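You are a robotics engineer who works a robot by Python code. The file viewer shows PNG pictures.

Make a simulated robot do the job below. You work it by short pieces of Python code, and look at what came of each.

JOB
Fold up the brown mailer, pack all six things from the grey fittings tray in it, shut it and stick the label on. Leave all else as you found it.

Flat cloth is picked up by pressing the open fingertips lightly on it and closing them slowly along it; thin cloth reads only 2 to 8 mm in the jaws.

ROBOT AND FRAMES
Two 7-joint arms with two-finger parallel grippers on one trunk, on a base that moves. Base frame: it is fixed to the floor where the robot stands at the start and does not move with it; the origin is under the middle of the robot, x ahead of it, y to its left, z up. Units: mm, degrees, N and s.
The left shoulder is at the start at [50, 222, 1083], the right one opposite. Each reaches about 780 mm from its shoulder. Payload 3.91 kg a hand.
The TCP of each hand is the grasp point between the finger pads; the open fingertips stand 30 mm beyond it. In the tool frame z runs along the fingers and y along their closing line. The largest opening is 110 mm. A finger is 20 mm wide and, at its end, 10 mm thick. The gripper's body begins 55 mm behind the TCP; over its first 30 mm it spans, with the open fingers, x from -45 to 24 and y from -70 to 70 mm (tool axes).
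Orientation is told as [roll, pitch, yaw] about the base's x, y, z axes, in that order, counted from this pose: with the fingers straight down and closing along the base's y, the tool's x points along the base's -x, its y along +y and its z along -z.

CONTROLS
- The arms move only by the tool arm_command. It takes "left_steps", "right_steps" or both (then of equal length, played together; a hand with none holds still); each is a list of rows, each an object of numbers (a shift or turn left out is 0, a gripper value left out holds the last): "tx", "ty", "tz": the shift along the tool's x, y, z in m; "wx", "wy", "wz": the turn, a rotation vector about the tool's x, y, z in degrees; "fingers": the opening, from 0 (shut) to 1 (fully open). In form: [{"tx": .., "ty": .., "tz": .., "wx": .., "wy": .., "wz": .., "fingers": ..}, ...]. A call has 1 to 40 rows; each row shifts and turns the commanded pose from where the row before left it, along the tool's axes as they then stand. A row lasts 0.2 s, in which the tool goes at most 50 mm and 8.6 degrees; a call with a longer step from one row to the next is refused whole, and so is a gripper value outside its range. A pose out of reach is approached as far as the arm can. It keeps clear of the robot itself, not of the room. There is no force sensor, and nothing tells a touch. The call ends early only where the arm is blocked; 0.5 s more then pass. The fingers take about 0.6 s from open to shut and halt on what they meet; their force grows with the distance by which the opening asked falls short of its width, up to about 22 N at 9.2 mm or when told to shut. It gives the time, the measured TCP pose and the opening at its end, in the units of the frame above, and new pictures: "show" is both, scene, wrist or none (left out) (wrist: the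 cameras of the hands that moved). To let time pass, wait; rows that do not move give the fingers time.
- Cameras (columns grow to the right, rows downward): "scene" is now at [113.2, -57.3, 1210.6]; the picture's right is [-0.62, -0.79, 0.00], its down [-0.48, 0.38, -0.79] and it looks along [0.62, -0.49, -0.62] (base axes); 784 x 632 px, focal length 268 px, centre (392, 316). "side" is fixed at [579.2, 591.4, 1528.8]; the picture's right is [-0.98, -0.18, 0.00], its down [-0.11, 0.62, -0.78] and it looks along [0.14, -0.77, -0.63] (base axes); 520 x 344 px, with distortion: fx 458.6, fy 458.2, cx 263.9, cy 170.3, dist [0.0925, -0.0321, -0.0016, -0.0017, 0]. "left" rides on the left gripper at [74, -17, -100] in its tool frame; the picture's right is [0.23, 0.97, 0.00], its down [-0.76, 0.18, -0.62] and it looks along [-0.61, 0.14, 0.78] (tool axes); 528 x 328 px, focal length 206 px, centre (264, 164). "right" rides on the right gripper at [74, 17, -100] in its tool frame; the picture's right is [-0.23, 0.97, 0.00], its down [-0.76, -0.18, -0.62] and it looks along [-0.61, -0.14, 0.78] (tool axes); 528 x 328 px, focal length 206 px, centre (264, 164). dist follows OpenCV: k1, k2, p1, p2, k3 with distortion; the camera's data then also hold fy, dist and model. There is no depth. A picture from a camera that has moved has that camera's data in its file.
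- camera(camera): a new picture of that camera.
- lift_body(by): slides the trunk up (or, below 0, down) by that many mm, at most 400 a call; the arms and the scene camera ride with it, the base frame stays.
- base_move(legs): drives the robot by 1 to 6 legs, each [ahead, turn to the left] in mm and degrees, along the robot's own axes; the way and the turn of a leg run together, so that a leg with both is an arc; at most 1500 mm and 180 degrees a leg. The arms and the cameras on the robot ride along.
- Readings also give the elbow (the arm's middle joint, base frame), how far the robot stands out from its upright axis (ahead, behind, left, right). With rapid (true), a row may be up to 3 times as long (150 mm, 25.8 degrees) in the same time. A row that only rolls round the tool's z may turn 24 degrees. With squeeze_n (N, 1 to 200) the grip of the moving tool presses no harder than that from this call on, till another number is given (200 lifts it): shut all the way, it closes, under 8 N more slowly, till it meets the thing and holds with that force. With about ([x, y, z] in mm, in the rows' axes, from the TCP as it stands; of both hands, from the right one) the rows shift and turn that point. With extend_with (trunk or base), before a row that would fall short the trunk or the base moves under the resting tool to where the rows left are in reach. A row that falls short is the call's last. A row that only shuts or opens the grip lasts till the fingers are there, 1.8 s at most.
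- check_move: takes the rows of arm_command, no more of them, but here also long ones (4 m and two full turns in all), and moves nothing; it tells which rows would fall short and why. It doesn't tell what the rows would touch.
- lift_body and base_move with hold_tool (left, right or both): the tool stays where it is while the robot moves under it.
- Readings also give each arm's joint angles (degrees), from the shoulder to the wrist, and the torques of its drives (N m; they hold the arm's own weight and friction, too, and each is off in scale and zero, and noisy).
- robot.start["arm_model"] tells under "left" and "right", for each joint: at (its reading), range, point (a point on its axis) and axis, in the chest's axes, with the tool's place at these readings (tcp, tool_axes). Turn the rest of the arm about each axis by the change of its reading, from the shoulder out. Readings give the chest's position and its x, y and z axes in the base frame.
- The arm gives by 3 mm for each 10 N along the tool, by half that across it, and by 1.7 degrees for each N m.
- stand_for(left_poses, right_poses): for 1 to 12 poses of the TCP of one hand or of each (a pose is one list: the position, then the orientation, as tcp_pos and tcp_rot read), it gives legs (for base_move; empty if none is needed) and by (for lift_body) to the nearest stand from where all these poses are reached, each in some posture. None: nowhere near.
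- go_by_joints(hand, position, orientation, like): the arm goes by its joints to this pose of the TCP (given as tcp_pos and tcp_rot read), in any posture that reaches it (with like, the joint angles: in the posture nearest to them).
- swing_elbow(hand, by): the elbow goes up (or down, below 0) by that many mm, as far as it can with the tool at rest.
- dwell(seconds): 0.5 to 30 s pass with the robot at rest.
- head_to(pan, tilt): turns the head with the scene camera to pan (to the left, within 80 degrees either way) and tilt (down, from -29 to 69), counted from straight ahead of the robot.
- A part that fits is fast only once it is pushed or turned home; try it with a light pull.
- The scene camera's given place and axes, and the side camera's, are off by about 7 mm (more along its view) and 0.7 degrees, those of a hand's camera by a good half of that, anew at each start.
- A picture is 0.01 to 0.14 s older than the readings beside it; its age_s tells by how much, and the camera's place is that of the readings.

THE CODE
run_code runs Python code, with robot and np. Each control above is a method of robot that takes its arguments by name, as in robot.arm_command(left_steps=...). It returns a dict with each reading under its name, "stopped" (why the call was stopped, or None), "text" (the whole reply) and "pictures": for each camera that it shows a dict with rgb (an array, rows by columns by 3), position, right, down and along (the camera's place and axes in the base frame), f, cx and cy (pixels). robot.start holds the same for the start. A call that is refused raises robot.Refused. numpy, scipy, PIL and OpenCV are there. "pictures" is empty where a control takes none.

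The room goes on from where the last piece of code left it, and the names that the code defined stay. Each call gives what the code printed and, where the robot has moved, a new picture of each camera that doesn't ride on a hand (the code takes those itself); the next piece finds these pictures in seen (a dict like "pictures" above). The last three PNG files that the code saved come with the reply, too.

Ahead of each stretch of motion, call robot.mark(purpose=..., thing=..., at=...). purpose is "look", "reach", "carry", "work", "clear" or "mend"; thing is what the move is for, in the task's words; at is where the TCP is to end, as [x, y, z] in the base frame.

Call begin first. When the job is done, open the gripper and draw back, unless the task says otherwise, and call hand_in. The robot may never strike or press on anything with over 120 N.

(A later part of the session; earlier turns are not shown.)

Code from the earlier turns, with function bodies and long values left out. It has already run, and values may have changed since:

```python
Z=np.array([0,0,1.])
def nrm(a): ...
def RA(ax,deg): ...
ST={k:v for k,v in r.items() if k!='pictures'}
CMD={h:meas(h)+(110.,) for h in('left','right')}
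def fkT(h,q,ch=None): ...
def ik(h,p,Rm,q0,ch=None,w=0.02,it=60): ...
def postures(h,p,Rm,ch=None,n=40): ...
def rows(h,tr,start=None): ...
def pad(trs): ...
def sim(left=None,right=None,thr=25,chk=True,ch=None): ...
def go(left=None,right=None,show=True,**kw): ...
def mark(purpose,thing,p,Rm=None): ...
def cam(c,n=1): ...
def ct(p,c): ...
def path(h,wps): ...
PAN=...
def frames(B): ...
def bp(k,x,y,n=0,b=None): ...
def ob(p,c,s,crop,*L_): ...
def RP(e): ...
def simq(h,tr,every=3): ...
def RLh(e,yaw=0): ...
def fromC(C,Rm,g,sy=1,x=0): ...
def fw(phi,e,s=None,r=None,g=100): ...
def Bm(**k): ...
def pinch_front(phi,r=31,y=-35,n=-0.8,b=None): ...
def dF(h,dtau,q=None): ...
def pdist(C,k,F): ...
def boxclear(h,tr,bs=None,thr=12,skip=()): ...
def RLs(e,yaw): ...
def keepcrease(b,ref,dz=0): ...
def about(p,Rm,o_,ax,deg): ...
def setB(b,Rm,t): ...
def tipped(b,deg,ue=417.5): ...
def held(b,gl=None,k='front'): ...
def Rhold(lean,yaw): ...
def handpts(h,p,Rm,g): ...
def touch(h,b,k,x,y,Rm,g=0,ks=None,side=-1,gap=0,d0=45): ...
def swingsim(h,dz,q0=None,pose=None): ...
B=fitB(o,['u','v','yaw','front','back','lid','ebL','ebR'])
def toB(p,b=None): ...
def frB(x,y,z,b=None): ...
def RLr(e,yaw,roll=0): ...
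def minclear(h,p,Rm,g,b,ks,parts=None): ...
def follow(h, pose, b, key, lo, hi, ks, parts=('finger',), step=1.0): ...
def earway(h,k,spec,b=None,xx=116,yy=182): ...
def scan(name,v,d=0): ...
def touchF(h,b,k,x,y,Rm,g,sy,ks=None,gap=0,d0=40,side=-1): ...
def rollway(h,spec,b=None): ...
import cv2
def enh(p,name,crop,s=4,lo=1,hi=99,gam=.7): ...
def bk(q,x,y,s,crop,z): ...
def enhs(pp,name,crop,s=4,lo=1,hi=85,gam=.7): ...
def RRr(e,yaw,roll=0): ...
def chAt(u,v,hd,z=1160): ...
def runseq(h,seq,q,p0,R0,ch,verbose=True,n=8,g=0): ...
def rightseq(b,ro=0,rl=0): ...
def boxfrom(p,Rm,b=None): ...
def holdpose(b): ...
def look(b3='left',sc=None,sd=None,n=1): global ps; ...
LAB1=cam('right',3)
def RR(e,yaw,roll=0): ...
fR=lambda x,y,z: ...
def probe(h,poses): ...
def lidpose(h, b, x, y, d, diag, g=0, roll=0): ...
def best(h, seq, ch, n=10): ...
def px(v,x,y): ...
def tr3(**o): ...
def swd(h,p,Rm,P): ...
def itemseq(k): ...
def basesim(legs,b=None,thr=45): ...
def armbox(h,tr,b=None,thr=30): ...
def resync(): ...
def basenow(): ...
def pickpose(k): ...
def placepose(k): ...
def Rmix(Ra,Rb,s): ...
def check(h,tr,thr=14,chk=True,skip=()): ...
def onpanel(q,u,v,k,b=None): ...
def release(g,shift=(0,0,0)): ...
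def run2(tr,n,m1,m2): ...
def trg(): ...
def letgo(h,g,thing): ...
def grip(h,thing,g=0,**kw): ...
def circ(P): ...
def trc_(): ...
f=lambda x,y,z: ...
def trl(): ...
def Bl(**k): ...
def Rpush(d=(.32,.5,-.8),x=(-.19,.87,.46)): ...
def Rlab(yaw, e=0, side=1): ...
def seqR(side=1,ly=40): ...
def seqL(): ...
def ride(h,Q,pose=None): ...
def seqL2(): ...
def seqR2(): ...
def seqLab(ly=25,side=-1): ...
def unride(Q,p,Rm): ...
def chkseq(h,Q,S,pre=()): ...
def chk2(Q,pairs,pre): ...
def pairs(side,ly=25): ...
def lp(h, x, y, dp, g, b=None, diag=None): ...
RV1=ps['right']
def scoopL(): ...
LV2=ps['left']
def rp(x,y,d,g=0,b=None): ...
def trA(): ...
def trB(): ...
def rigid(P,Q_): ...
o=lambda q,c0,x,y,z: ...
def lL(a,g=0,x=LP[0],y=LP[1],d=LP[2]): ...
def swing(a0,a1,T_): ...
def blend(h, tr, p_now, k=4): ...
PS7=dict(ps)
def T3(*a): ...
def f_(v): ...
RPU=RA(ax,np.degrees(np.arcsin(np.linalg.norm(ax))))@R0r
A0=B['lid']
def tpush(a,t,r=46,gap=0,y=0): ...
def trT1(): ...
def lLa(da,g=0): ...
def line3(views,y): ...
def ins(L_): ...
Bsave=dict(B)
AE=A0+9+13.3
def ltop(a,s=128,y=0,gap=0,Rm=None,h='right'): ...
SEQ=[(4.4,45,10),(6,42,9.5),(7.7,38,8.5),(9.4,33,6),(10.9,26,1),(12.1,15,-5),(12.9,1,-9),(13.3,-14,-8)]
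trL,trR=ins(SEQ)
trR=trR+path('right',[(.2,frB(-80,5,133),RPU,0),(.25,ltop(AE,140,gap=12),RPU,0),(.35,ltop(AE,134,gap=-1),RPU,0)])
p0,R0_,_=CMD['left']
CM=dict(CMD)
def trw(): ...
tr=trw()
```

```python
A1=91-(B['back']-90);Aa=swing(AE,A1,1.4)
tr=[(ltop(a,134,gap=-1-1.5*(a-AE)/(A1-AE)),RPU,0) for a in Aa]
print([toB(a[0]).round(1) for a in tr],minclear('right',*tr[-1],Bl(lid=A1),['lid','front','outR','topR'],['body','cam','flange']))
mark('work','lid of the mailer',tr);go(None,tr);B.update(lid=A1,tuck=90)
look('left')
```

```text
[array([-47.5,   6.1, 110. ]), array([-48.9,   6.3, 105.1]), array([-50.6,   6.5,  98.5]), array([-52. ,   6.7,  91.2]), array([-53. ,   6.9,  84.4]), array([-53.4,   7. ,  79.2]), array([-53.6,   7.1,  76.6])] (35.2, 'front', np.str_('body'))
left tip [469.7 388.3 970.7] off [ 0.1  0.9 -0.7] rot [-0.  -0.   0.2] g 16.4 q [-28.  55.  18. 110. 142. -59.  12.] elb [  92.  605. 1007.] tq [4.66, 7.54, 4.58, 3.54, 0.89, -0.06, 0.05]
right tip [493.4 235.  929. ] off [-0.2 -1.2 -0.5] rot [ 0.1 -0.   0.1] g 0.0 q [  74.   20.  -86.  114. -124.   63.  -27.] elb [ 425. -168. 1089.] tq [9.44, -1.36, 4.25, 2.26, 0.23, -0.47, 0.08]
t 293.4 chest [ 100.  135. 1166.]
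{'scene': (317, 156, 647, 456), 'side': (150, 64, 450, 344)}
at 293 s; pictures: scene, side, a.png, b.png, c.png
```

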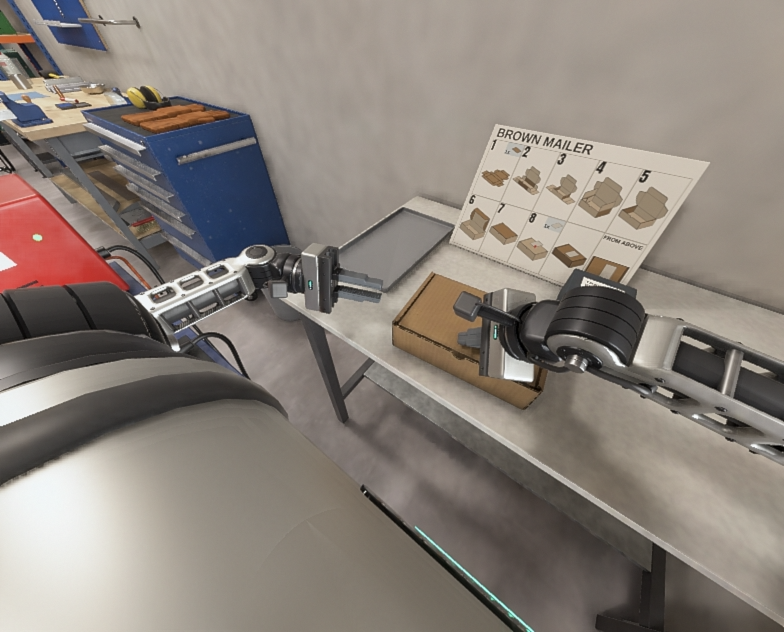

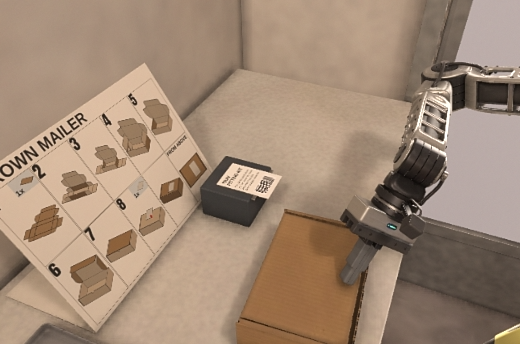

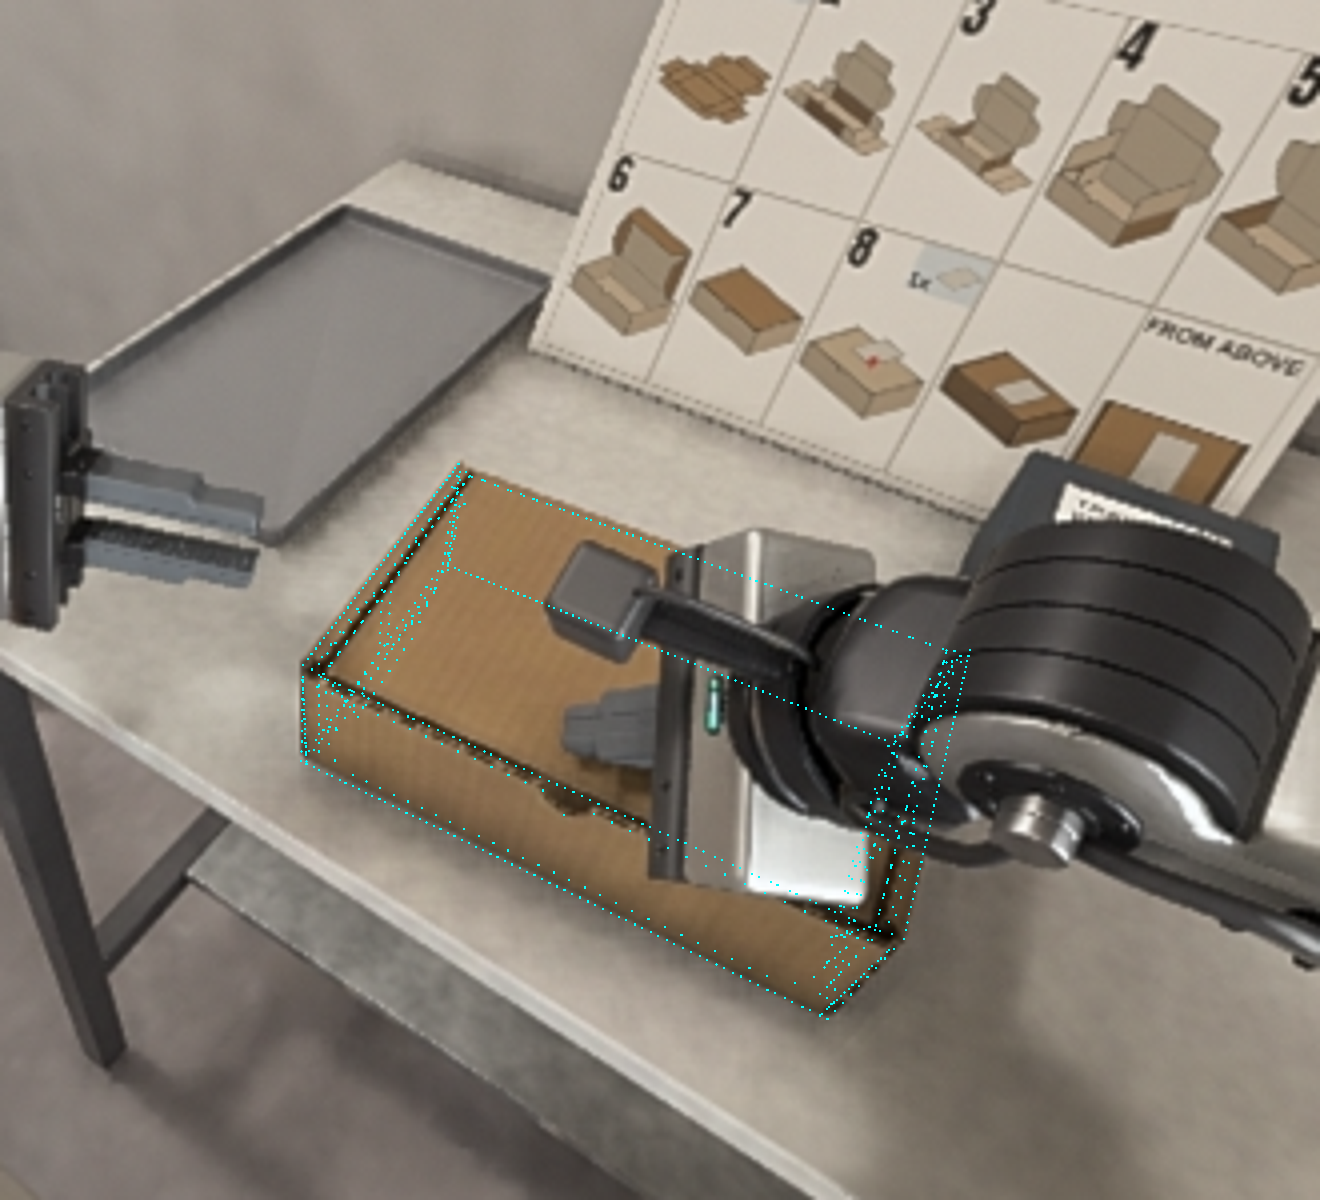

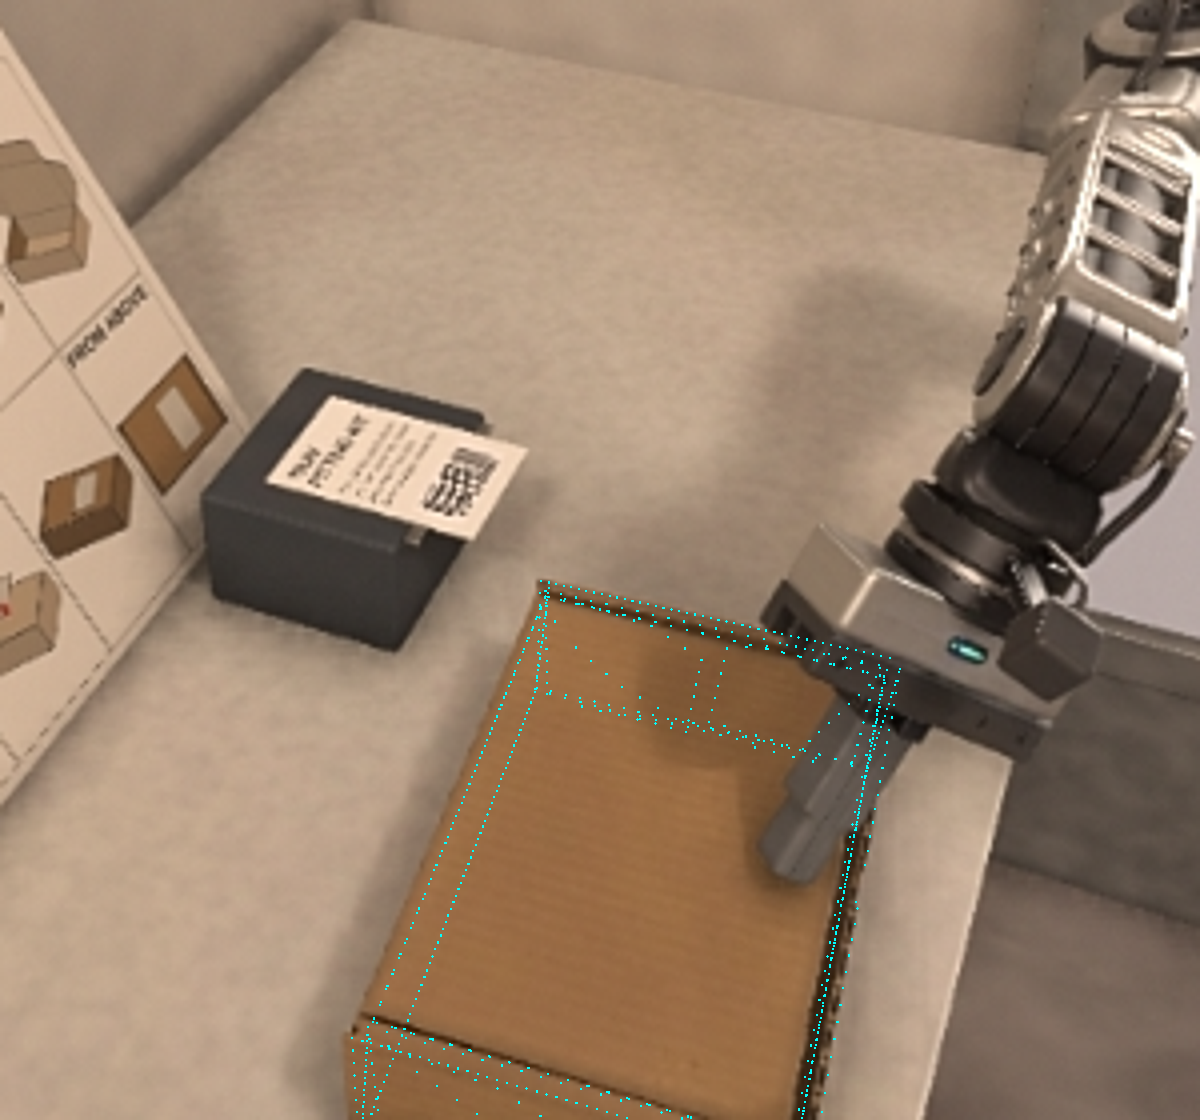

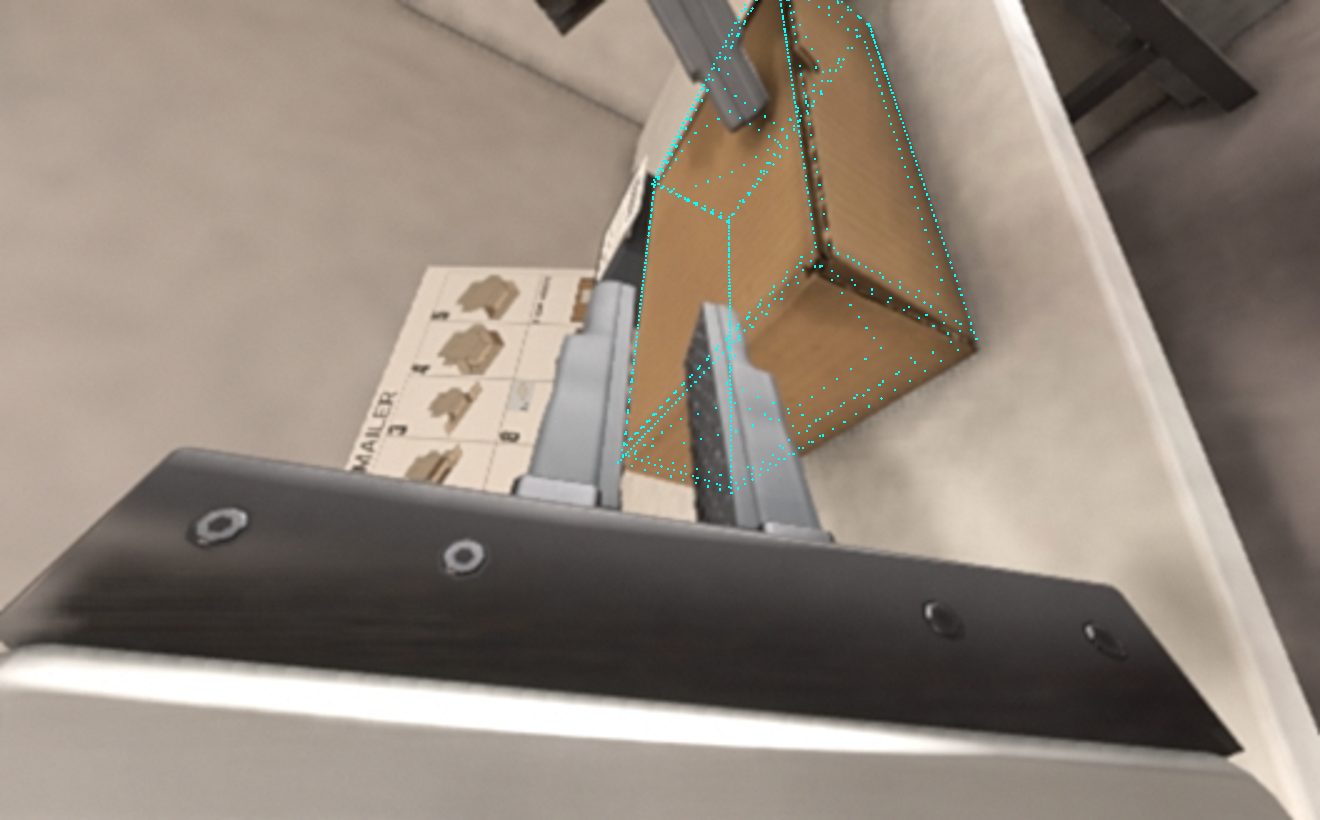

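```python
enh(LV2,'a.png',(135,5,255,110),9,gam=.7);enh(PS7['side'],'b.png',(195,150,295,235),11,gam=.7);enh(PS7['scene'],'c.png',(545,262,645,350),11,gam=.7)
```

```text
at 293 s; pictures: a.png, b.png, c.png
```

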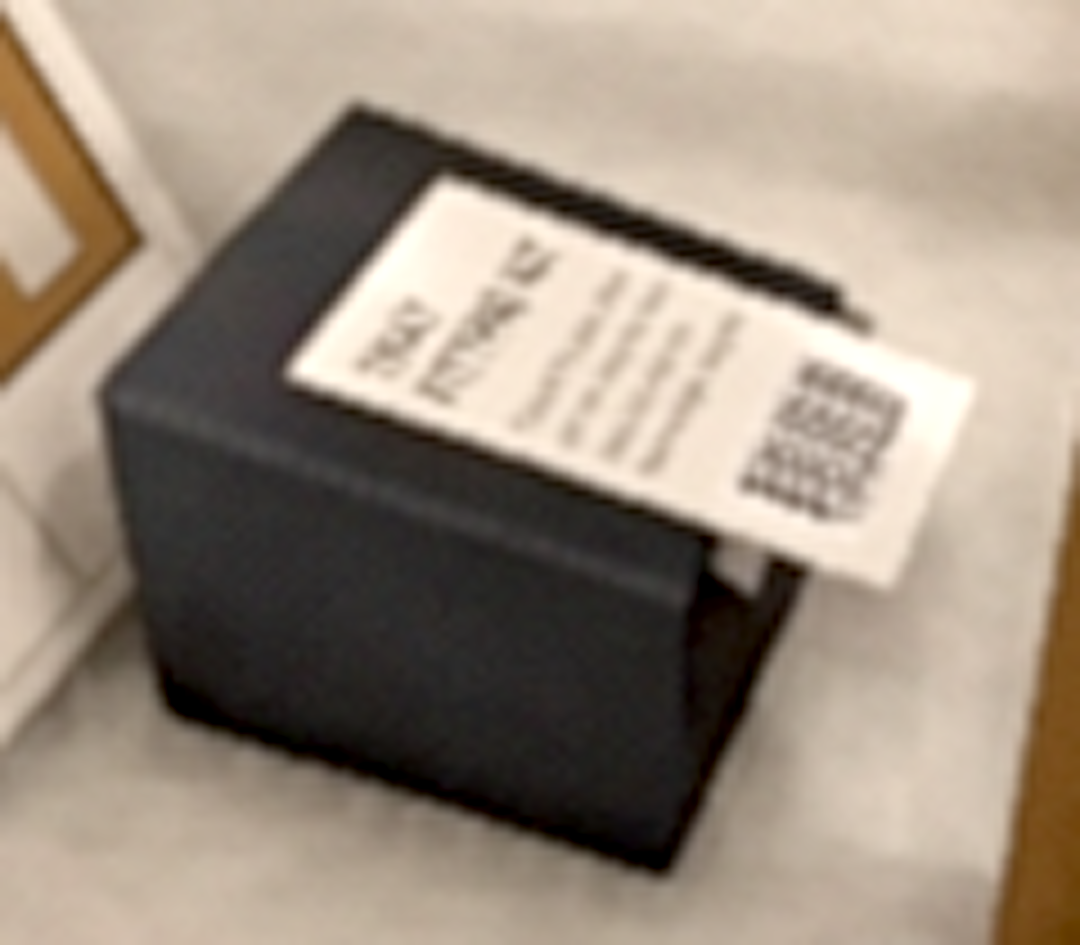

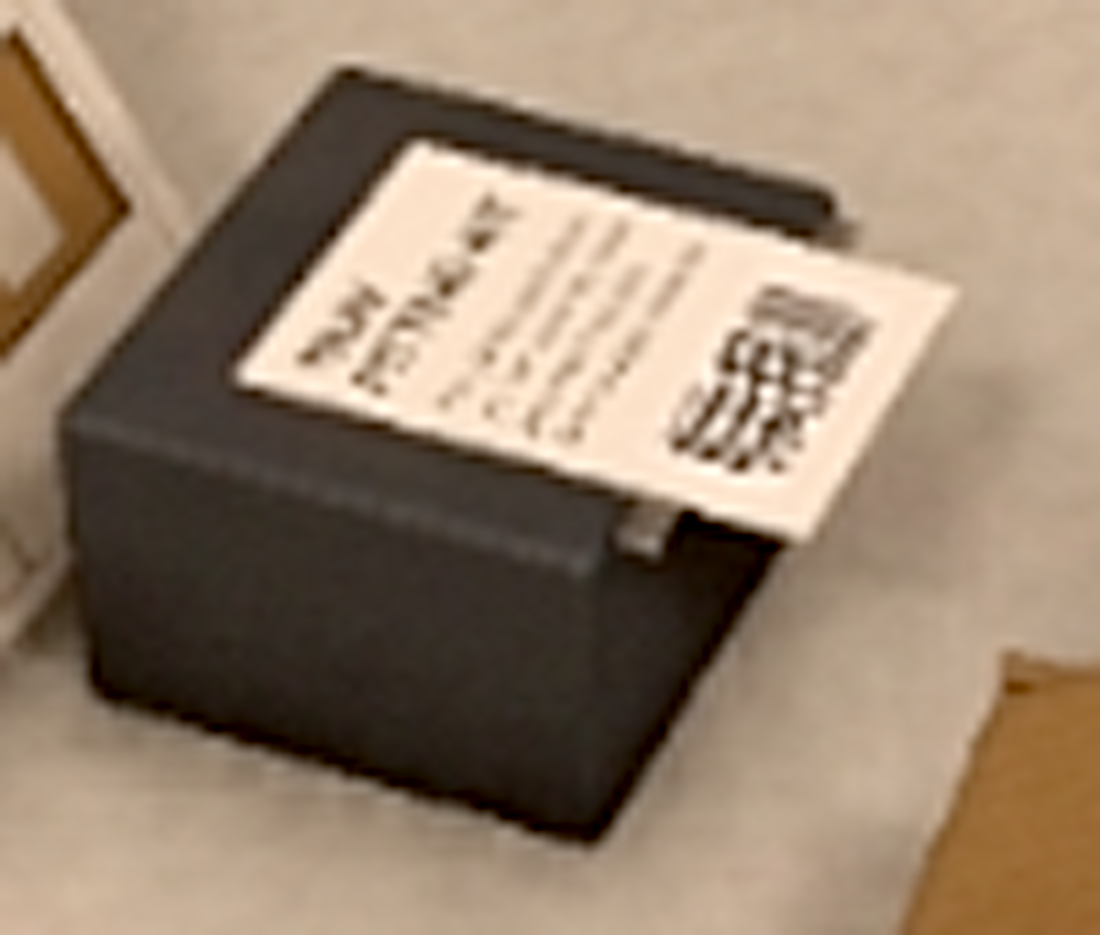

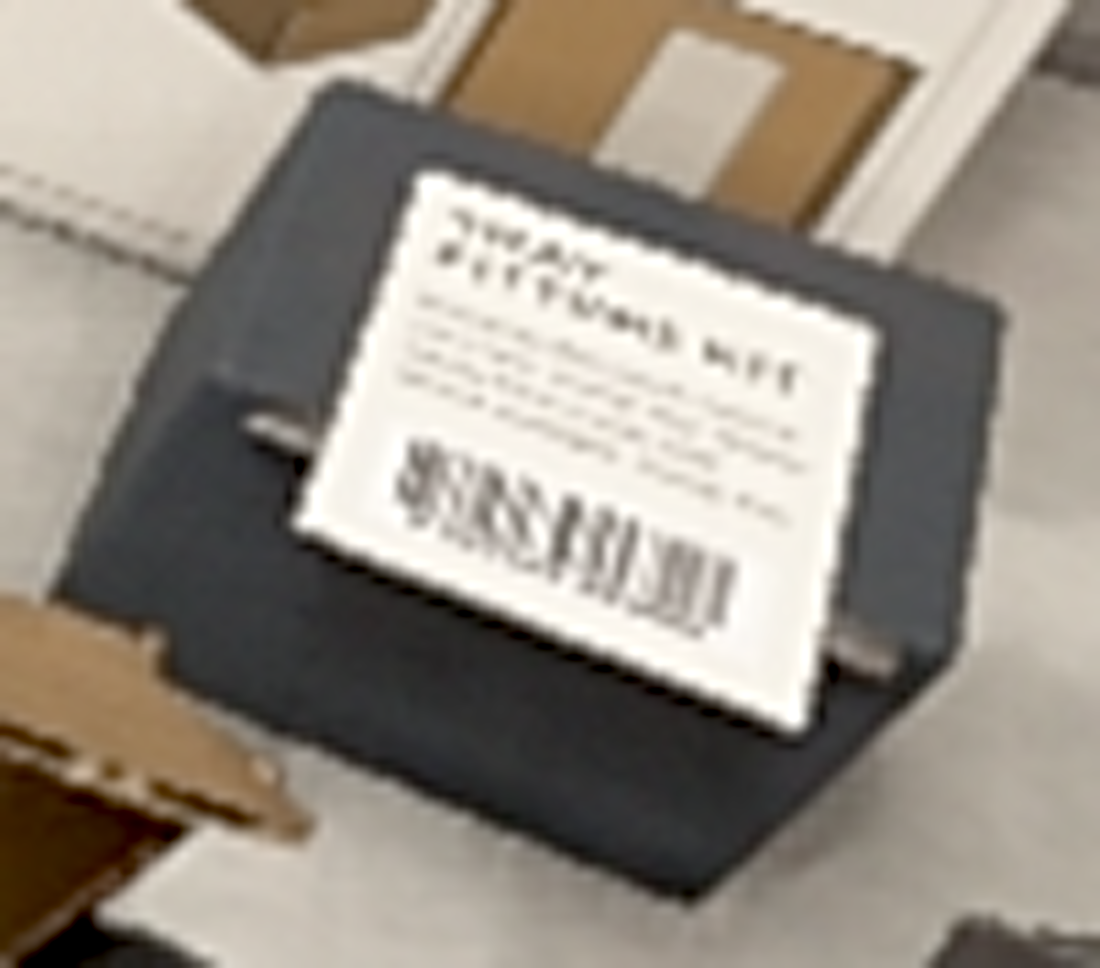

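```python
qa=ct(LV2,'left');qb=ct(PS7['side'],'side');qc=ct(PS7['scene'],'scene');qd=ct(LAB1,'right')
va=lambda x,y:(qa,9,(135,5),x,y);vb=lambda x,y:(qb,11,(195,150),x,y);vc=lambda x,y:(qc,11,(545,262),x,y);vd=lambda x,y:(qd,2,(0,0),x,y)
LC={}
for nm,a in dict(farL=[va(285,378),vb(236,382),vc(421,170)],farR=[va(445,175),vb(416,141),vc(882,328)],nearR=[va(976,384),vb(962,289),vc(801,736),vd(750,277)],nearL=[va(888,590),vb(800,543),vc(288,528),vd(786,184)],barL=[va(758,594),vb(657,556),vc(243,427)],barR=[va(875,322),vb(858,230),vc(896,672),vd(756,332)],dispNL=[va(668,872),vb(598,843),vc(50,595)]).items():
    X,e=T3(*a);LC[nm]=X;print(nm,X.round(1),e)
print(np.linalg.norm(LC['farL']-LC['nearL']),np.linalg.norm(LC['farR']-LC['nearR']),np.linalg.norm(LC['farL']-LC['farR']),np.linalg.norm(LC['nearL']-LC['nearR']))
d_=LC['farL']+LC['farR']-LC['nearL']-LC['nearR'];print('yaw',np.degrees(np.arctan2(d_[1],d_[0])),'pitch',np.degrees(np.arcsin(nrm(d_)[2])))
# the card's FROM ABOVE picture
enh(LV2,'a.png',(105,0,160,56),16,gam=1);enh(RV1,'b.png',(440,110,528,230),9,gam=1);enh(cam('side',4),'c.png',(160,140,215,200),16,gam=1)
```

```text
farL [799.2 102.7 925.3] [2.4, 2.3, 0.3]
farR [800.   25.2 926.7] [1.9, 1.7, 0.4]
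nearR [686.5  22.3 924.7] [1.4, 2.2, 2.4, 3.0]
nearL [686.4 100.1 924.5] [1.2, 1.9, 2.8, 3.0]
barL [707.8 112.8 923. ] [1.6, 1.0, 1.3]
barR [712.5  10.8 922.9] [0.8, 2.4, 1.5, 3.0]
dispNL [717.5 123.7 858.8] [1.8, 2.9, 1.8]
112.83790219793893 113.57660719754647 77.54944850200853 77.79286026062947
yaw 1.3785100598603097 pitch 0.7112730211945023
at 293 s; pictures: a.png, b.png, c.png
```

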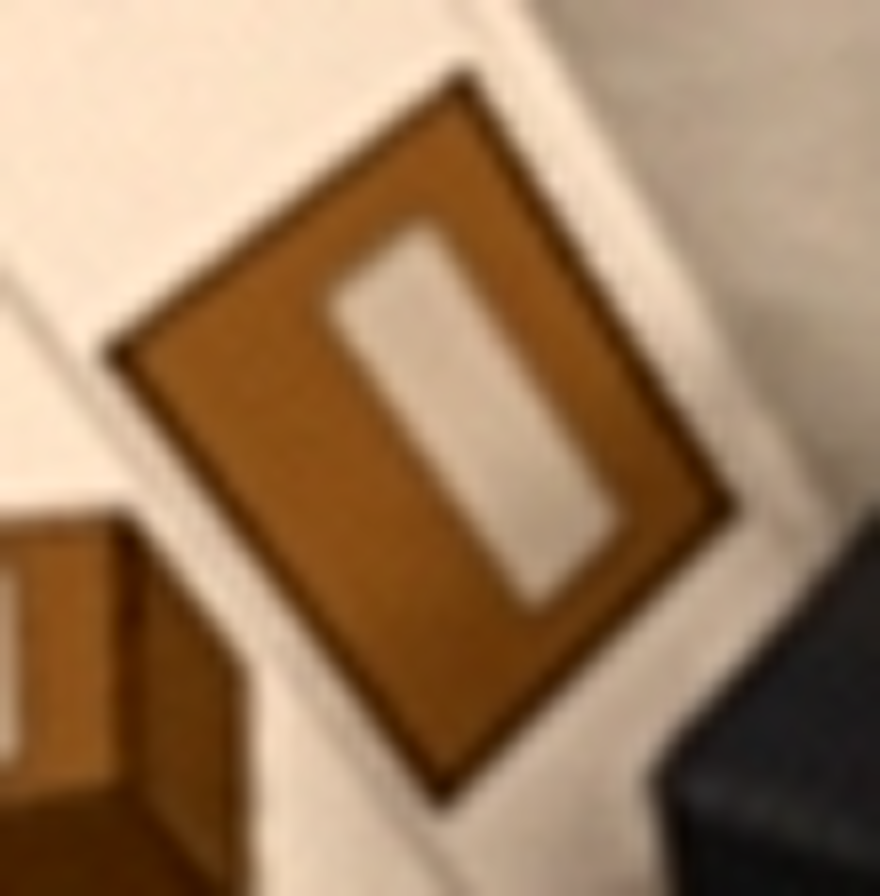

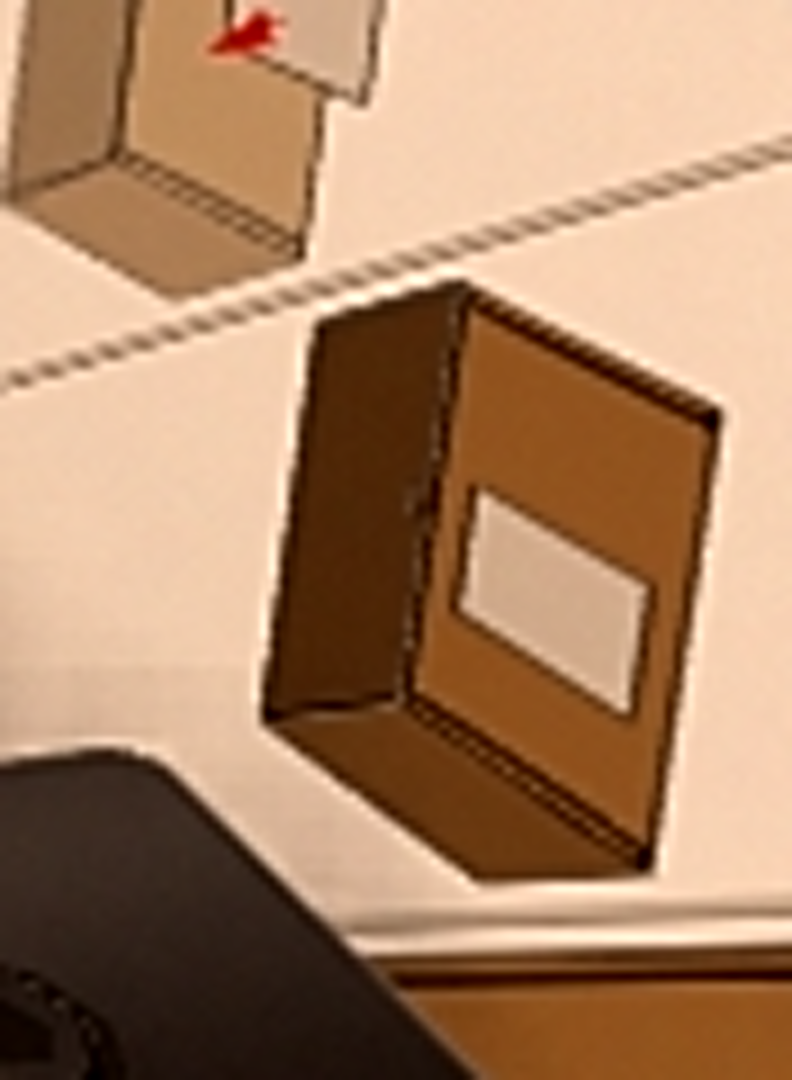

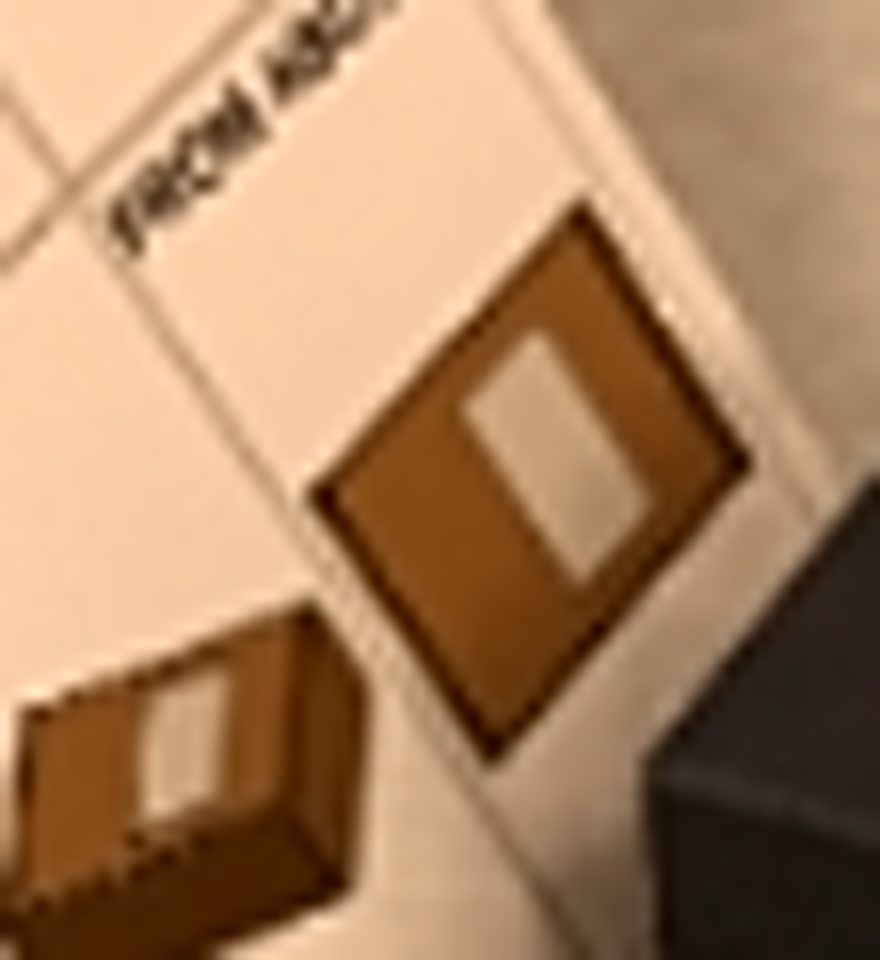

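```python
for C4,L4_ in(([(103,352),(464,66),(742,508),(442,812)],[(322,298),(425,215),(626,520),(535,612)]),([(305,492),(582,196),(755,464),(492,772)],[(462,405),(541,326),(652,500),(581,588)])):
    H_=cv2.getPerspectiveTransform(np.float32(C4),np.float32([(85,131),(85,-131),(-85,-131),(-85,131)]));X=cv2.perspectiveTransform(np.float32([L4_]),H_)[0];print(X.round(0).tolist(),X.mean(0).round(1))
LY=1.4;LN=(LC['nearL']+LC['nearR'])/2;LN[2]=925.0
RL0=RA(Z,LY)   # label frame: x along the label, origin mid near edge
PSI=24;GX,GY=14.0,-8.0
def handon(o,Rl_,psi=PSI,e=0):return o+Rl_@np.array([GX,GY,0]),Rl_@RA([0,1,0],e)@Rlab(psi,0,-1)
def placeL(beta,lift=0,tx=0,ty=-18):
    Rl_=RA(Z,B['yaw'])@RA([0,1,0],beta);far=frB(tx+56.5,ty,76+lift);return far-113*Rl_[:,0],Rl_
PK=handon(LN,RL0,e=2);PLc=handon(*placeL(11));print(PK[0].round(1),toB(PLc[0]).round(1))
PRE=(PK[0]-45*RL0@nrm([np.cos(np.radians(PSI)),np.sin(np.radians(PSI)),0])+[0,0,2],PK[1])
for m,q_,e in postures('right',*PRE,n=60):
    if abs(q_[4])<100 and q_[5]<0 and q_[2]<0 and abs(q_[6])<120:
        w,qs=runseq('right',[('lab',*PK),('lift',PK[0]+[-30,10,50],PK[1]),('place',*PLc)],q_,*PRE,None,False)
        print(m,q_,e,'place',qs[-1].round(0),fkT('right',qs[-1])[2][3].round(0),w)
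print(minclear('right',*PK,25,B,list(PAN)),minclear('right',*PRE,25,B,list(PAN)),minclear('right',*PLc,2,B,['front','outR','topR']),minclear('right',*PLc,2,B,['lid']))
```

```text
[[58.0, 17.0], [58.0, -60.0], [-59.0, -61.0], [-60.0, 19.0]] [ -0.7 -21.4]
[[56.0, 16.0], [53.0, -58.0], [-55.0, -57.0], [-57.0, 17.0]] [ -0.5 -20.5]
[700.6  53.6 925. ] [-40.7 -26.   94.9]
39 [  7.  18. -21. 105.  21. -15. -91.] [ 201. -174.  886.] place [-17. -10. -36. 124. -11. -35. -93.] [ 81. -24. 883.] [13, 0, -3, ('label', 'finger')]
39 [   5.   16.  -18.  105.   29.  -17. -101.] [ 196. -160.  881.] place [ -20.  -14.  -34.  124.   -6.  -34. -102.] [ 69.  -4. 891.] [9, 0, -3, ('label', 'finger')]
39 [ 13.  30. -34. 105. -20. -15. -38.] [ 226. -225.  913.] place [  7.  13. -56. 124. -31. -48. -45.] [ 195. -138.  876.] [20, 0, -3, ('label', 'finger')]
39 [ 23.  39. -50. 105. -43. -22.  -4.] [ 255. -262.  949.] place [ 26.  22. -73. 124. -34. -59. -23.] [ 278. -180.  913.] [20, 0, -3, ('label', 'finger')]
39 [ 21.  38. -47. 105. -41. -20.  -8.] [ 250. -257.  943.] place [ 23.  21. -71. 124. -34. -58. -26.] [ 269. -177.  908.] [20, 0, -3, ('label', 'finger')]
39 [ 41.  46. -74. 105. -52. -33.  19.] [ 298. -288. 1003.] place [ 42.  24. -88. 124. -32. -68.  -9.] [ 338. -191.  959.] [20, 0, -3, ('label', 'finger')]
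39 [  9.  24. -27. 105.   3. -14. -67.] [ 211. -198.  896.] place [ -8.   1. -43. 124. -22. -39. -71.] [122. -76. 869.] [20, 0, -3, ('label', 'finger')]
39 [  8.  22. -25. 105.  11. -14. -76.] [ 207. -190.  892.] place [-12.  -4. -40. 124. -18. -37. -80.] [104. -55. 873.] [19, 0, -3, ('label', 'finger')]
39 [  6.  17. -20. 105.  25. -16. -95.] [ 199. -169.  883.] place [-18. -12. -35. 124.  -9. -35. -97.] [ 75. -15. 887.] [11, 0, -3, ('label', 'finger')]
39 [ 10.  26. -29. 105.  -4. -14. -58.] [ 215. -207.  901.] place [ -4.   5. -47. 124. -26. -42. -63.] [143. -97. 868.] [20, 0, -3, ('label', 'finger')]
39 [   6.   16.  -19.  105.   28.  -16. -100.] [ 197. -162.  881.] place [ -20.  -13.  -34.  124.   -7.  -34. -101.] [ 70.  -6. 890.] [10, 0, -3, ('label', 'finger')]
39 [ 24.  40. -51. 105. -44. -23.  -1.] [ 259. -265.  953.] place [ 27.  22. -75. 124. -34. -60. -22.] [ 284. -181.  917.] [20, 0, -3, ('label', 'finger')]
39 [ 25.  40. -53. 105. -45. -23.   1.] [ 262. -267.  957.] place [ 28.  22. -76. 124. -34. -61. -21.] [ 288. -183.  920.] [20, 0, -3, ('label', 'finger')]
39 [ 13.  30. -35. 105. -21. -15. -36.] [ 227. -227.  914.] place [  8.  14. -57. 124. -31. -49. -44.] [ 199. -141.  877.] [20, 0, -3, ('label', 'finger')]
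39 [ 32.  44. -63. 105. -50. -28.  11.] [ 279. -280.  979.] place [ 35.  24. -82. 124. -33. -64. -15.] [ 313. -188.  938.] [20, 0, -3, ('label', 'finger')]
39 [ 45.  47. -80. 105. -52. -36.  23.] [ 307. -290. 1015.] place [ 46.  24. -92. 124. -32. -70.  -6.] [ 350. -191.  971.] [20, 0, -3, ('label', 'finger')]
39 [ 20.  37. -45. 105. -39. -20. -11.] [ 247. -253.  938.] place [ 22.  21. -70. 124. -34. -57. -27.] [ 262. -174.  904.] [20, 0, -3, ('label', 'finger')]
39 [ 10.  26. -29. 105.  -6. -14. -56.] [ 216. -209.  902.] place [ -3.   6. -48. 124. -26. -42. -61.] [ 148. -101.  868.] [20, 0, -3, ('label', 'finger')]
39 [  6.  18. -21. 105.  23. -15. -92.] [ 200. -172.  885.] place [-17. -11. -36. 124. -10. -35. -95.] [ 79. -21. 884.] [12, 0, -3, ('label', 'finger')]
39 [ 15.  32. -38. 105. -27. -16. -28.] [ 232. -235.  921.] place [ 12.  16. -61. 124. -32. -52. -38.] [ 221. -154.  884.] [20, 0, -3, ('label', 'finger')]
39 [ 10.  25. -28. 105.  -1. -14. -61.] [ 213. -204.  899.] place [ -6.   3. -45. 124. -24. -41. -66.] [135. -89. 868.] [20, 0, -3, ('label', 'finger')]
39 [ 19.  36. -45. 105. -38. -19. -12.] [ 246. -252.  937.] place [ 21.  20. -69. 124. -33. -57. -28.] [ 259. -173.  902.] [20, 0, -3, ('label', 'finger')]
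39 [ 10.  26. -29. 105.  -4. -14. -58.] [ 215. -207.  901.] place [ -4.   5. -47. 124. -26. -42. -63.] [143. -97. 868.] [20, 0, -3, ('label', 'finger')]
39 [ 22.  39. -49. 105. -42. -21.  -5.] [ 254. -261.  947.] place [ 25.  22. -73. 124. -34. -59. -24.] [ 275. -179.  912.] [20, 0, -3, ('label', 'finger')]
36 [   5.   13.  -16.  105.   34.  -18. -108.] [ 193. -149.  878.] place [ -22.  -17.  -33.  124.   -3.  -34. -108.] [ 62.   8. 898.] [6, 0, -3, ('label', 'finger')]
29 [  75.   43. -118.  105.  -50.  -53.   42.] [ 368. -279. 1098.] place [  71.   18. -115.  124.  -25.  -82.   17.] [ 420. -164. 1065.] [20, 0, -3, ('label', 'finger')]
1 [  94.   29. -146.  105.  -42.  -69.   59.] [ 415. -223. 1167.] place [  96.    1. -137.  124.  -11.  -92.   46.] [ 448.  -76. 1181.] [1, 0, -3, ('label', 'finger')]
1 [  94.   29. -146.  105.  -42.  -69.   59.] [ 415. -223. 1168.] place [  96.    1. -137.  124.  -11.  -92.   46.] [ 448.  -76. 1181.] [1, 0, -3, ('label', 'finger')]
(53.0, 'outR', np.str_('body')) (68.2, 'outR', np.str_('body')) (14.7, 'front', np.str_('finger')) (10.3, 'lid', np.str_('finger'))
at 293 s; pictures: none, as the robot has not moved
```

```python
qR=np.array(ST['right_joint angles']);p0,R0_,_=CMD['right']
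UP=(p0+[-3,-6,24],R0_)
qa_,_=ik('right',*UP,qR)
def jpath(qa_,qb_,n,pa,pb,sh=(1,1,1,1,1,1,1),bump=0):
    out=[];qs=[];ea=pa[0]-fkT('right',qa_)[0];eb=pb[0]-fkT('right',qb_)[0]
    for s in swing(0,1,n*.2):
        q_=qa_+(qb_-qa_)*s**np.array(sh);pp_,Rr_=fkT('right',q_)[:2];out.append((pp_+ea*(1-s)+eb*s+[0,0,bump*np.sin(np.pi*s)],Rr_,26*min(1,2*s)));qs.append(q_)
    out[-1]=(pb[0],pb[1],26);return out,np.array(qs)
for q0_ in([45,47,-80,105,-52,-36,23],[60,46,-98,105,-52,-44,33],[75,43,-118,105,-50,-53,42]):
    qb_,e=ik('right',*PRE,q0_);tr,qs=jpath(qa_,qb_,24,UP,PRE)
    print(qb_.round(0),[a[0].round(0).tolist() for a in tr[::3]]);boxclear('right',tr,thr=30)
    CM=dict(CMD);rw=rows('right',[UP+(0,)]+tr);print(max(np.linalg.norm([a['wx'],a['wy'],a['wz']]) for a in rw),robot.check_move(right_steps=rw+rows('right',[PK+(26,),(PK[0]+[-30,10,50],PK[1],0),PLc+(0,)],tr[-1]))['text'])
```

```text
[ 45.  47. -80. 105. -52. -36.  23.] [[488.0, 232.0, 952.0], [475.0, 243.0, 949.0], [464.0, 256.0, 955.0], [475.0, 260.0, 974.0], [519.0, 239.0, 992.0], [581.0, 187.0, 988.0], [630.0, 117.0, 964.0], [654.0, 57.0, 938.0]]
right vs box {('lid', 'finger'): (16.0, 18), ('tuck', 'finger'): (18.7, 4), ('front', 'finger'): (18.4, 4), ('lid', 'body'): (-7.9, 14), ('efR', 'body'): (-5.5, 15), ('outR', 'body'): (-8.5, 15), ('topR', 'body'): (-6.4, 14), ('inR', 'body'): (-6.4, 14), ('dR', 'body'): (-7.9, 14), ('ebR', 'body'): (20.1, 16), ('topR', 'finger'): (13.4, 18), ('inR', 'finger'): (14.1, 18), ('outR', 'finger'): (13.4, 18), ('dR', 'finger'): (16.0, 18), ('back', 'finger'): (17.2, 18), ('ebR', 'finger'): (18.9, 18)}
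10.747520370523207 right hand would fall short: row 28 (row 28: the arm would meet the robot's body; short by 152.0 mm and 7.0 degrees; another posture of the arm reaches the last pose; with extend_with the robot looks for a place from which the rows are in reach)
[ 60.  47. -98. 105. -52. -44.  32.] [[488.0, 232.0, 952.0], [475.0, 241.0, 946.0], [463.0, 253.0, 947.0], [472.0, 258.0, 961.0], [514.0, 239.0, 976.0], [576.0, 189.0, 975.0], [627.0, 119.0, 956.0], [653.0, 58.0, 935.0]]
right vs box {('lid', 'finger'): (7.7, 18), ('tuck', 'finger'): (14.3, 4), ('front', 'finger'): (13.6, 5), ('lid', 'body'): (-10.0, 13), ('tuck', 'body'): (20.2, 13), ('efR', 'body'): (-5.9, 15), ('outR', 'body'): (-9.5, 13), ('topR', 'body'): (-9.9, 13), ('inR', 'body'): (-9.1, 15), ('dR', 'body'): (-9.7, 14), ('front', 'body'): (22.6, 13), ('ebR', 'body'): (19.9, 15), ('outR', 'flange'): (28.9, 14), ('topR', 'flange'): (28.9, 14), ('efR', 'finger'): (28.0, 16), ('outR', 'finger'): (5.9, 18), ('topR', 'finger'): (5.4, 18), ('inR', 'finger'): (5.8, 18), ('dR', 'finger'): (7.7, 18), ('back', 'finger'): (12.2, 18), ('ebR', 'finger'): (11.2, 18)}
10.867622784557899 right hand would fall short: row 28 (row 28: the arm would meet the robot's body; short by 169.0 mm and 8.0 degrees; another posture of the arm reaches the last pose; with extend_with the robot looks for a place from which the rows are in reach)
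[  75.   43. -118.  105.  -50.  -53.   42.] [[488.0, 232.0, 951.0], [472.0, 242.0, 943.0], [457.0, 254.0, 940.0], [462.0, 259.0, 949.0], [504.0, 244.0, 960.0], [569.0, 195.0, 960.0], [624.0, 123.0, 947.0], [653.0, 59.0, 932.0]]
right vs box {('lid', 'finger'): (-2.2, 18), ('tuck', 'finger'): (10.9, 4), ('front', 'finger'): (9.1, 4), ('lid', 'body'): (-8.7, 14), ('front', 'body'): (10.2, 13), ('tuck', 'body'): (7.6, 13), ('efR', 'body'): (-9.4, 15), ('outR', 'body'): (-7.6, 15), ('topR', 'body'): (-8.6, 14), ('inR', 'body'): (-9.5, 14), ('dR', 'body'): (-9.9, 15), ('outR', 'flange'): (20.1, 14), ('topR', 'flange'): (20.1, 14), ('inR', 'flange'): (23.3, 14), ('front', 'flange'): (25.3, 14), ('lid', 'flange'): (27.7, 14), ('tuck', 'flange'): (29.3, 14), ('efR', 'flange'): (25.3, 14), ('dR', 'flange'): (27.7, 14), ('ebR', 'body'): (17.3, 15), ('topR', 'finger'): (-3.3, 18), ('inR', 'finger'): (-3.3, 18), ('dR', 'finger'): (-2.2, 18), ('efR', 'finger'): (16.0, 16), ('outR', 'finger'): (-3.1, 18), ('ebR', 'finger'): (3.6, 18), ('back', 'finger'): (7.6, 18)}
11.058162780802741 right hand would fall short: row 28 (row 28: the arm would meet the robot's body; short by 168.0 mm and 8.0 degrees; another posture of the arm reaches the last pose; with extend_with the robot looks for a place from which the rows are in reach)
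at 293 s; pictures: scene, side
```

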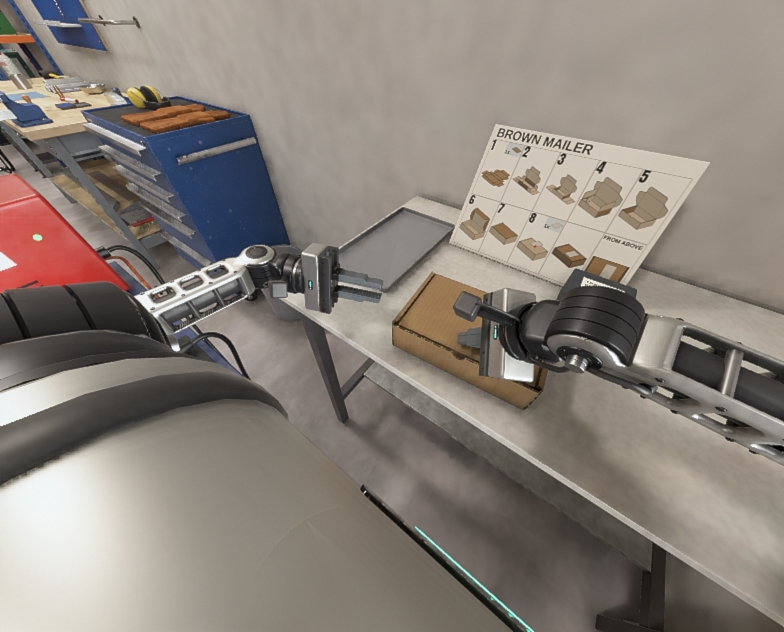

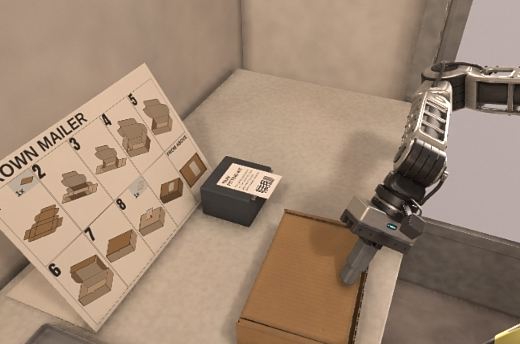

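```python
def handon(o,Rl_,psi,side,e=0,gy=None):return o+Rl_@np.array([GX,GY if gy is None else gy,0]),Rl_@RA([0,1,0],e)@Rlab(psi,0,side)
def plan(psi,gy,beta,side=1):
    PK=handon(LN,RL0,psi,side,2,gy);PLc=handon(*placeL(beta,ty=-21),psi,side,0,gy);PRE=(PK[0]-42*RL0@nrm([np.cos(np.radians(psi)),np.sin(np.radians(psi)),0])+[0,0,3],PK[1])
    return PRE,PK,PLc
for psi,gy,beta in[(24,-18,11),(28,-20,12),(32,-20,13),(36,-20,15)]:
    PRE,PK,PLc=plan(psi,gy,beta)
    tr=path('right',[(.4,UP[0],UP[1],0),(1.1,np.array([545,90,1000.]),Rmix(R0_,PRE[1],.4),10),(1.0,np.array([625,12,950.]),Rmix(R0_,PRE[1],.85),26),(.6,*PRE,26),(.5,*PK,26),(.6,PK[0]+[-35,0,45],PK[1],0),(1.0,frB(-25,-90,150),Rmix(PK[1],PLc[1],.6),0),(.8,*PLc,0),(.6,PLc[0]-45*PLc[1][:,2],PLc[1],6)])
    print(psi,len(tr),'pick',minclear('right',*PK,25,B,list(PAN)),minclear('right',*PRE,25,B,list(PAN)),'place',minclear('right',*PLc,2,B,['front','outR','topR'],['body']),minclear('right',*PLc,2,B,['lid','front'],['finger']))
    print(robot.check_move(right_steps=rows('right',tr[:40]))['text']);simq('right',tr,4)
```

```text
24 33 pick (21.3, 'outR', np.str_('cam')) (35.4, 'outR', np.str_('cam')) place (19.0, 'front', np.str_('body')) (10.3, 'lid', np.str_('finger'))
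right hand would fall short: row 24, 25, 26, 27, 28, 29, 30 (row 24: the arm would meet the robot's body; short by 20.0 mm and 1.0 degrees; another posture of the arm reaches the last pose; with extend_with the robot looks for a place from which the rows are in reach)
0 [492. 234. 940.] [  75.   20.  -85.  114. -123.   64.  -27.] elb [ 427. -170. 1094.] 0.0
4 [512. 162. 986.] [  77.   36.  -82.  127. -127.   63.  -27.] elb [ 397. -245. 1113.] 0.0
8 [567.  59. 992.] [  65.   58.  -80.  133. -156.   45.  -25.] elb [ 310. -329. 1096.] 0.0
12 [632.  13. 946.] [   8.   34.  -26.  116. -164.   25.  -69.] elb [ 204. -246.  920.] 0.0
16 [691.  39. 926.] [  14.   20.  -26.   98. -164.   13.  -81.] elb [ 234. -179.  895.] 0.0
20 [666.  44. 970.] [  11.   18.  -22.  109. -164.   23.  -83.] elb [ 221. -173.  889.] 0.0
24 [ 548.  122. 1001.] [ -15.  -20.  -17.  133. -164.   46. -124.] elb [ 96.  21. 893.] 0.0
28 [517. 187. 957.] [ -26.  -23.  -26.  127. -164.   38. -131.] elb [ 47.  37. 916.] 16.5
32 [473. 169. 956.] [ -37.  -23.  -28.  134. -164.   37. -136.] elb [  1.  38. 940.] 2.5
28 33 pick (33.5, 'outR', np.str_('cam')) (50.4, 'outR', np.str_('cam')) place (14.1, 'front', np.str_('body')) (11.9, 'lid', np.str_('finger'))
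right hand would fall short: row 25, 26, 27, 28, 29, 30 (row 25: the arm would meet the robot's body; short by 13.0 mm and 1.0 degrees; another posture of the arm reaches the last pose; with extend_with the robot looks for a place from which the rows are in reach)
0 [492. 234. 940.] [  75.   20.  -85.  114. -123.   64.  -27.] elb [ 427. -170. 1094.] 0.0
4 [512. 162. 986.] [  77.   36.  -82.  127. -126.   62.  -28.] elb [ 396. -246. 1112.] 0.0
8 [567.  59. 992.] [  65.   59.  -79.  132. -153.   41.  -28.] elb [ 305. -332. 1097.] 0.0
12 [632.  12. 946.] [  13.   41.  -32.  114. -164.   19.  -61.] elb [ 219. -276.  946.] 0.0
16 [691.  35. 926.] [  18.   28.  -33.   96. -164.    9.  -72.] elb [ 250. -216.  916.] 0.0
20 [666.  42. 970.] [  15.   28.  -29.  108. -164.   19.  -73.] elb [ 237. -218.  913.] 0.0
24 [ 548.  122. 1001.] [  -9.   -5.  -20.  133. -164.   45. -108.] elb [125. -53. 871.] 0.0
28 [517. 185. 958.] [ -22.  -23.  -24.  128. -164.   43. -129.] elb [ 63.  37. 909.] 1.7
32 [475. 165. 958.] [ -33.  -21.  -25.  136. -161.   43. -133.] elb [ 17.  27. 924.] 0.0
32 33 pick (44.3, 'outR', np.str_('cam')) (63.9, 'outR', np.str_('cam')) place (8.9, 'front', np.str_('body')) (13.5, 'lid', np.str_('finger'))
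right hand would fall short: row 26, 27, 28, 29, 30 (row 26: the arm would meet the robot's body; short by 3.0 mm and 0.0 degrees; another posture of the arm reaches the last pose; with extend_with the robot looks for a place from which the rows are in reach)
0 [492. 234. 940.] [  75.   20.  -85.  114. -123.   64.  -27.] elb [ 427. -170. 1094.] 0.0
4 [512. 162. 986.] [  77.   36.  -82.  127. -126.   61.  -29.] elb [ 395. -248. 1112.] 0.0
8 [567.  59. 992.] [  65.   60.  -79.  131. -150.   38.  -32.] elb [ 302. -335. 1098.] 0.0
12 [632.  12. 946.] [  19.   47.  -39.  112. -164.   14.  -55.] elb [ 232. -297.  971.] 0.0
16 [692.  34. 926.] [  23.   34.  -40.   94. -164.    4.  -65.] elb [ 265. -242.  938.] 0.0
20 [666.  42. 970.] [  20.   35.  -36.  106. -164.   14.  -64.] elb [ 252. -250.  938.] 0.0
24 [ 548.  122. 1001.] [  -1.   10.  -25.  132. -164.   42.  -91.] elb [ 161. -131.  871.] 0.0
28 [517. 185. 959.] [ -15.  -12.  -26.  128. -164.   45. -115.] elb [ 92. -14. 883.] 0.0
32 [477. 162. 960.] [ -22.   -6.  -27.  136. -164.   44. -113.] elb [ 54. -47. 886.] 0.0
36 33 pick (55.3, 'outR', np.str_('cam')) (77.4, 'outR', np.str_('cam')) place (4.6, 'front', np.str_('body')) (16.8, 'lid', np.str_('finger'))
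right hand would fall short: row 29, 30 (row 29: the arm would meet the robot's body; short by 14.0 mm and 1.0 degrees; another posture of the arm reaches the last pose; with extend_with the robot looks for a place from which the rows are in reach)
0 [492. 234. 940.] [  75.   20.  -85.  114. -123.   64.  -27.] elb [ 427. -170. 1094.] 0.0
4 [512. 162. 986.] [  77.   37.  -81.  126. -125.   60.  -30.] elb [ 394. -249. 1112.] 0.0
8 [567.  59. 992.] [  65.   61.  -79.  130. -146.   34.  -36.] elb [ 299. -337. 1100.] 0.0
12 [632.  12. 946.] [  25.   52.  -46.  110. -164.    9.  -50.] elb [ 244. -312.  994.] 0.0
16 [692.  33. 926.] [  29.   38.  -47.   92. -164.   -2.  -58.] elb [ 279. -260.  960.] 0.0
20 [666.  42. 970.] [  26.   41.  -43.  104. -164.    8.  -58.] elb [ 266. -272.  963.] 0.0
24 [ 548.  122. 1001.] [   7.   24.  -32.  131. -164.   38.  -75.] elb [ 199. -198.  894.] 0.0
28 [518. 185. 962.] [  -6.    2.  -30.  128. -164.   46.  -97.] elb [138. -85. 868.] 0.0
32 [480. 160. 964.] [ -12.    8.  -30.  137. -164.   46.  -95.] elb [ 104. -116.  873.] 0.0
at 293 s; pictures: scene, side
```

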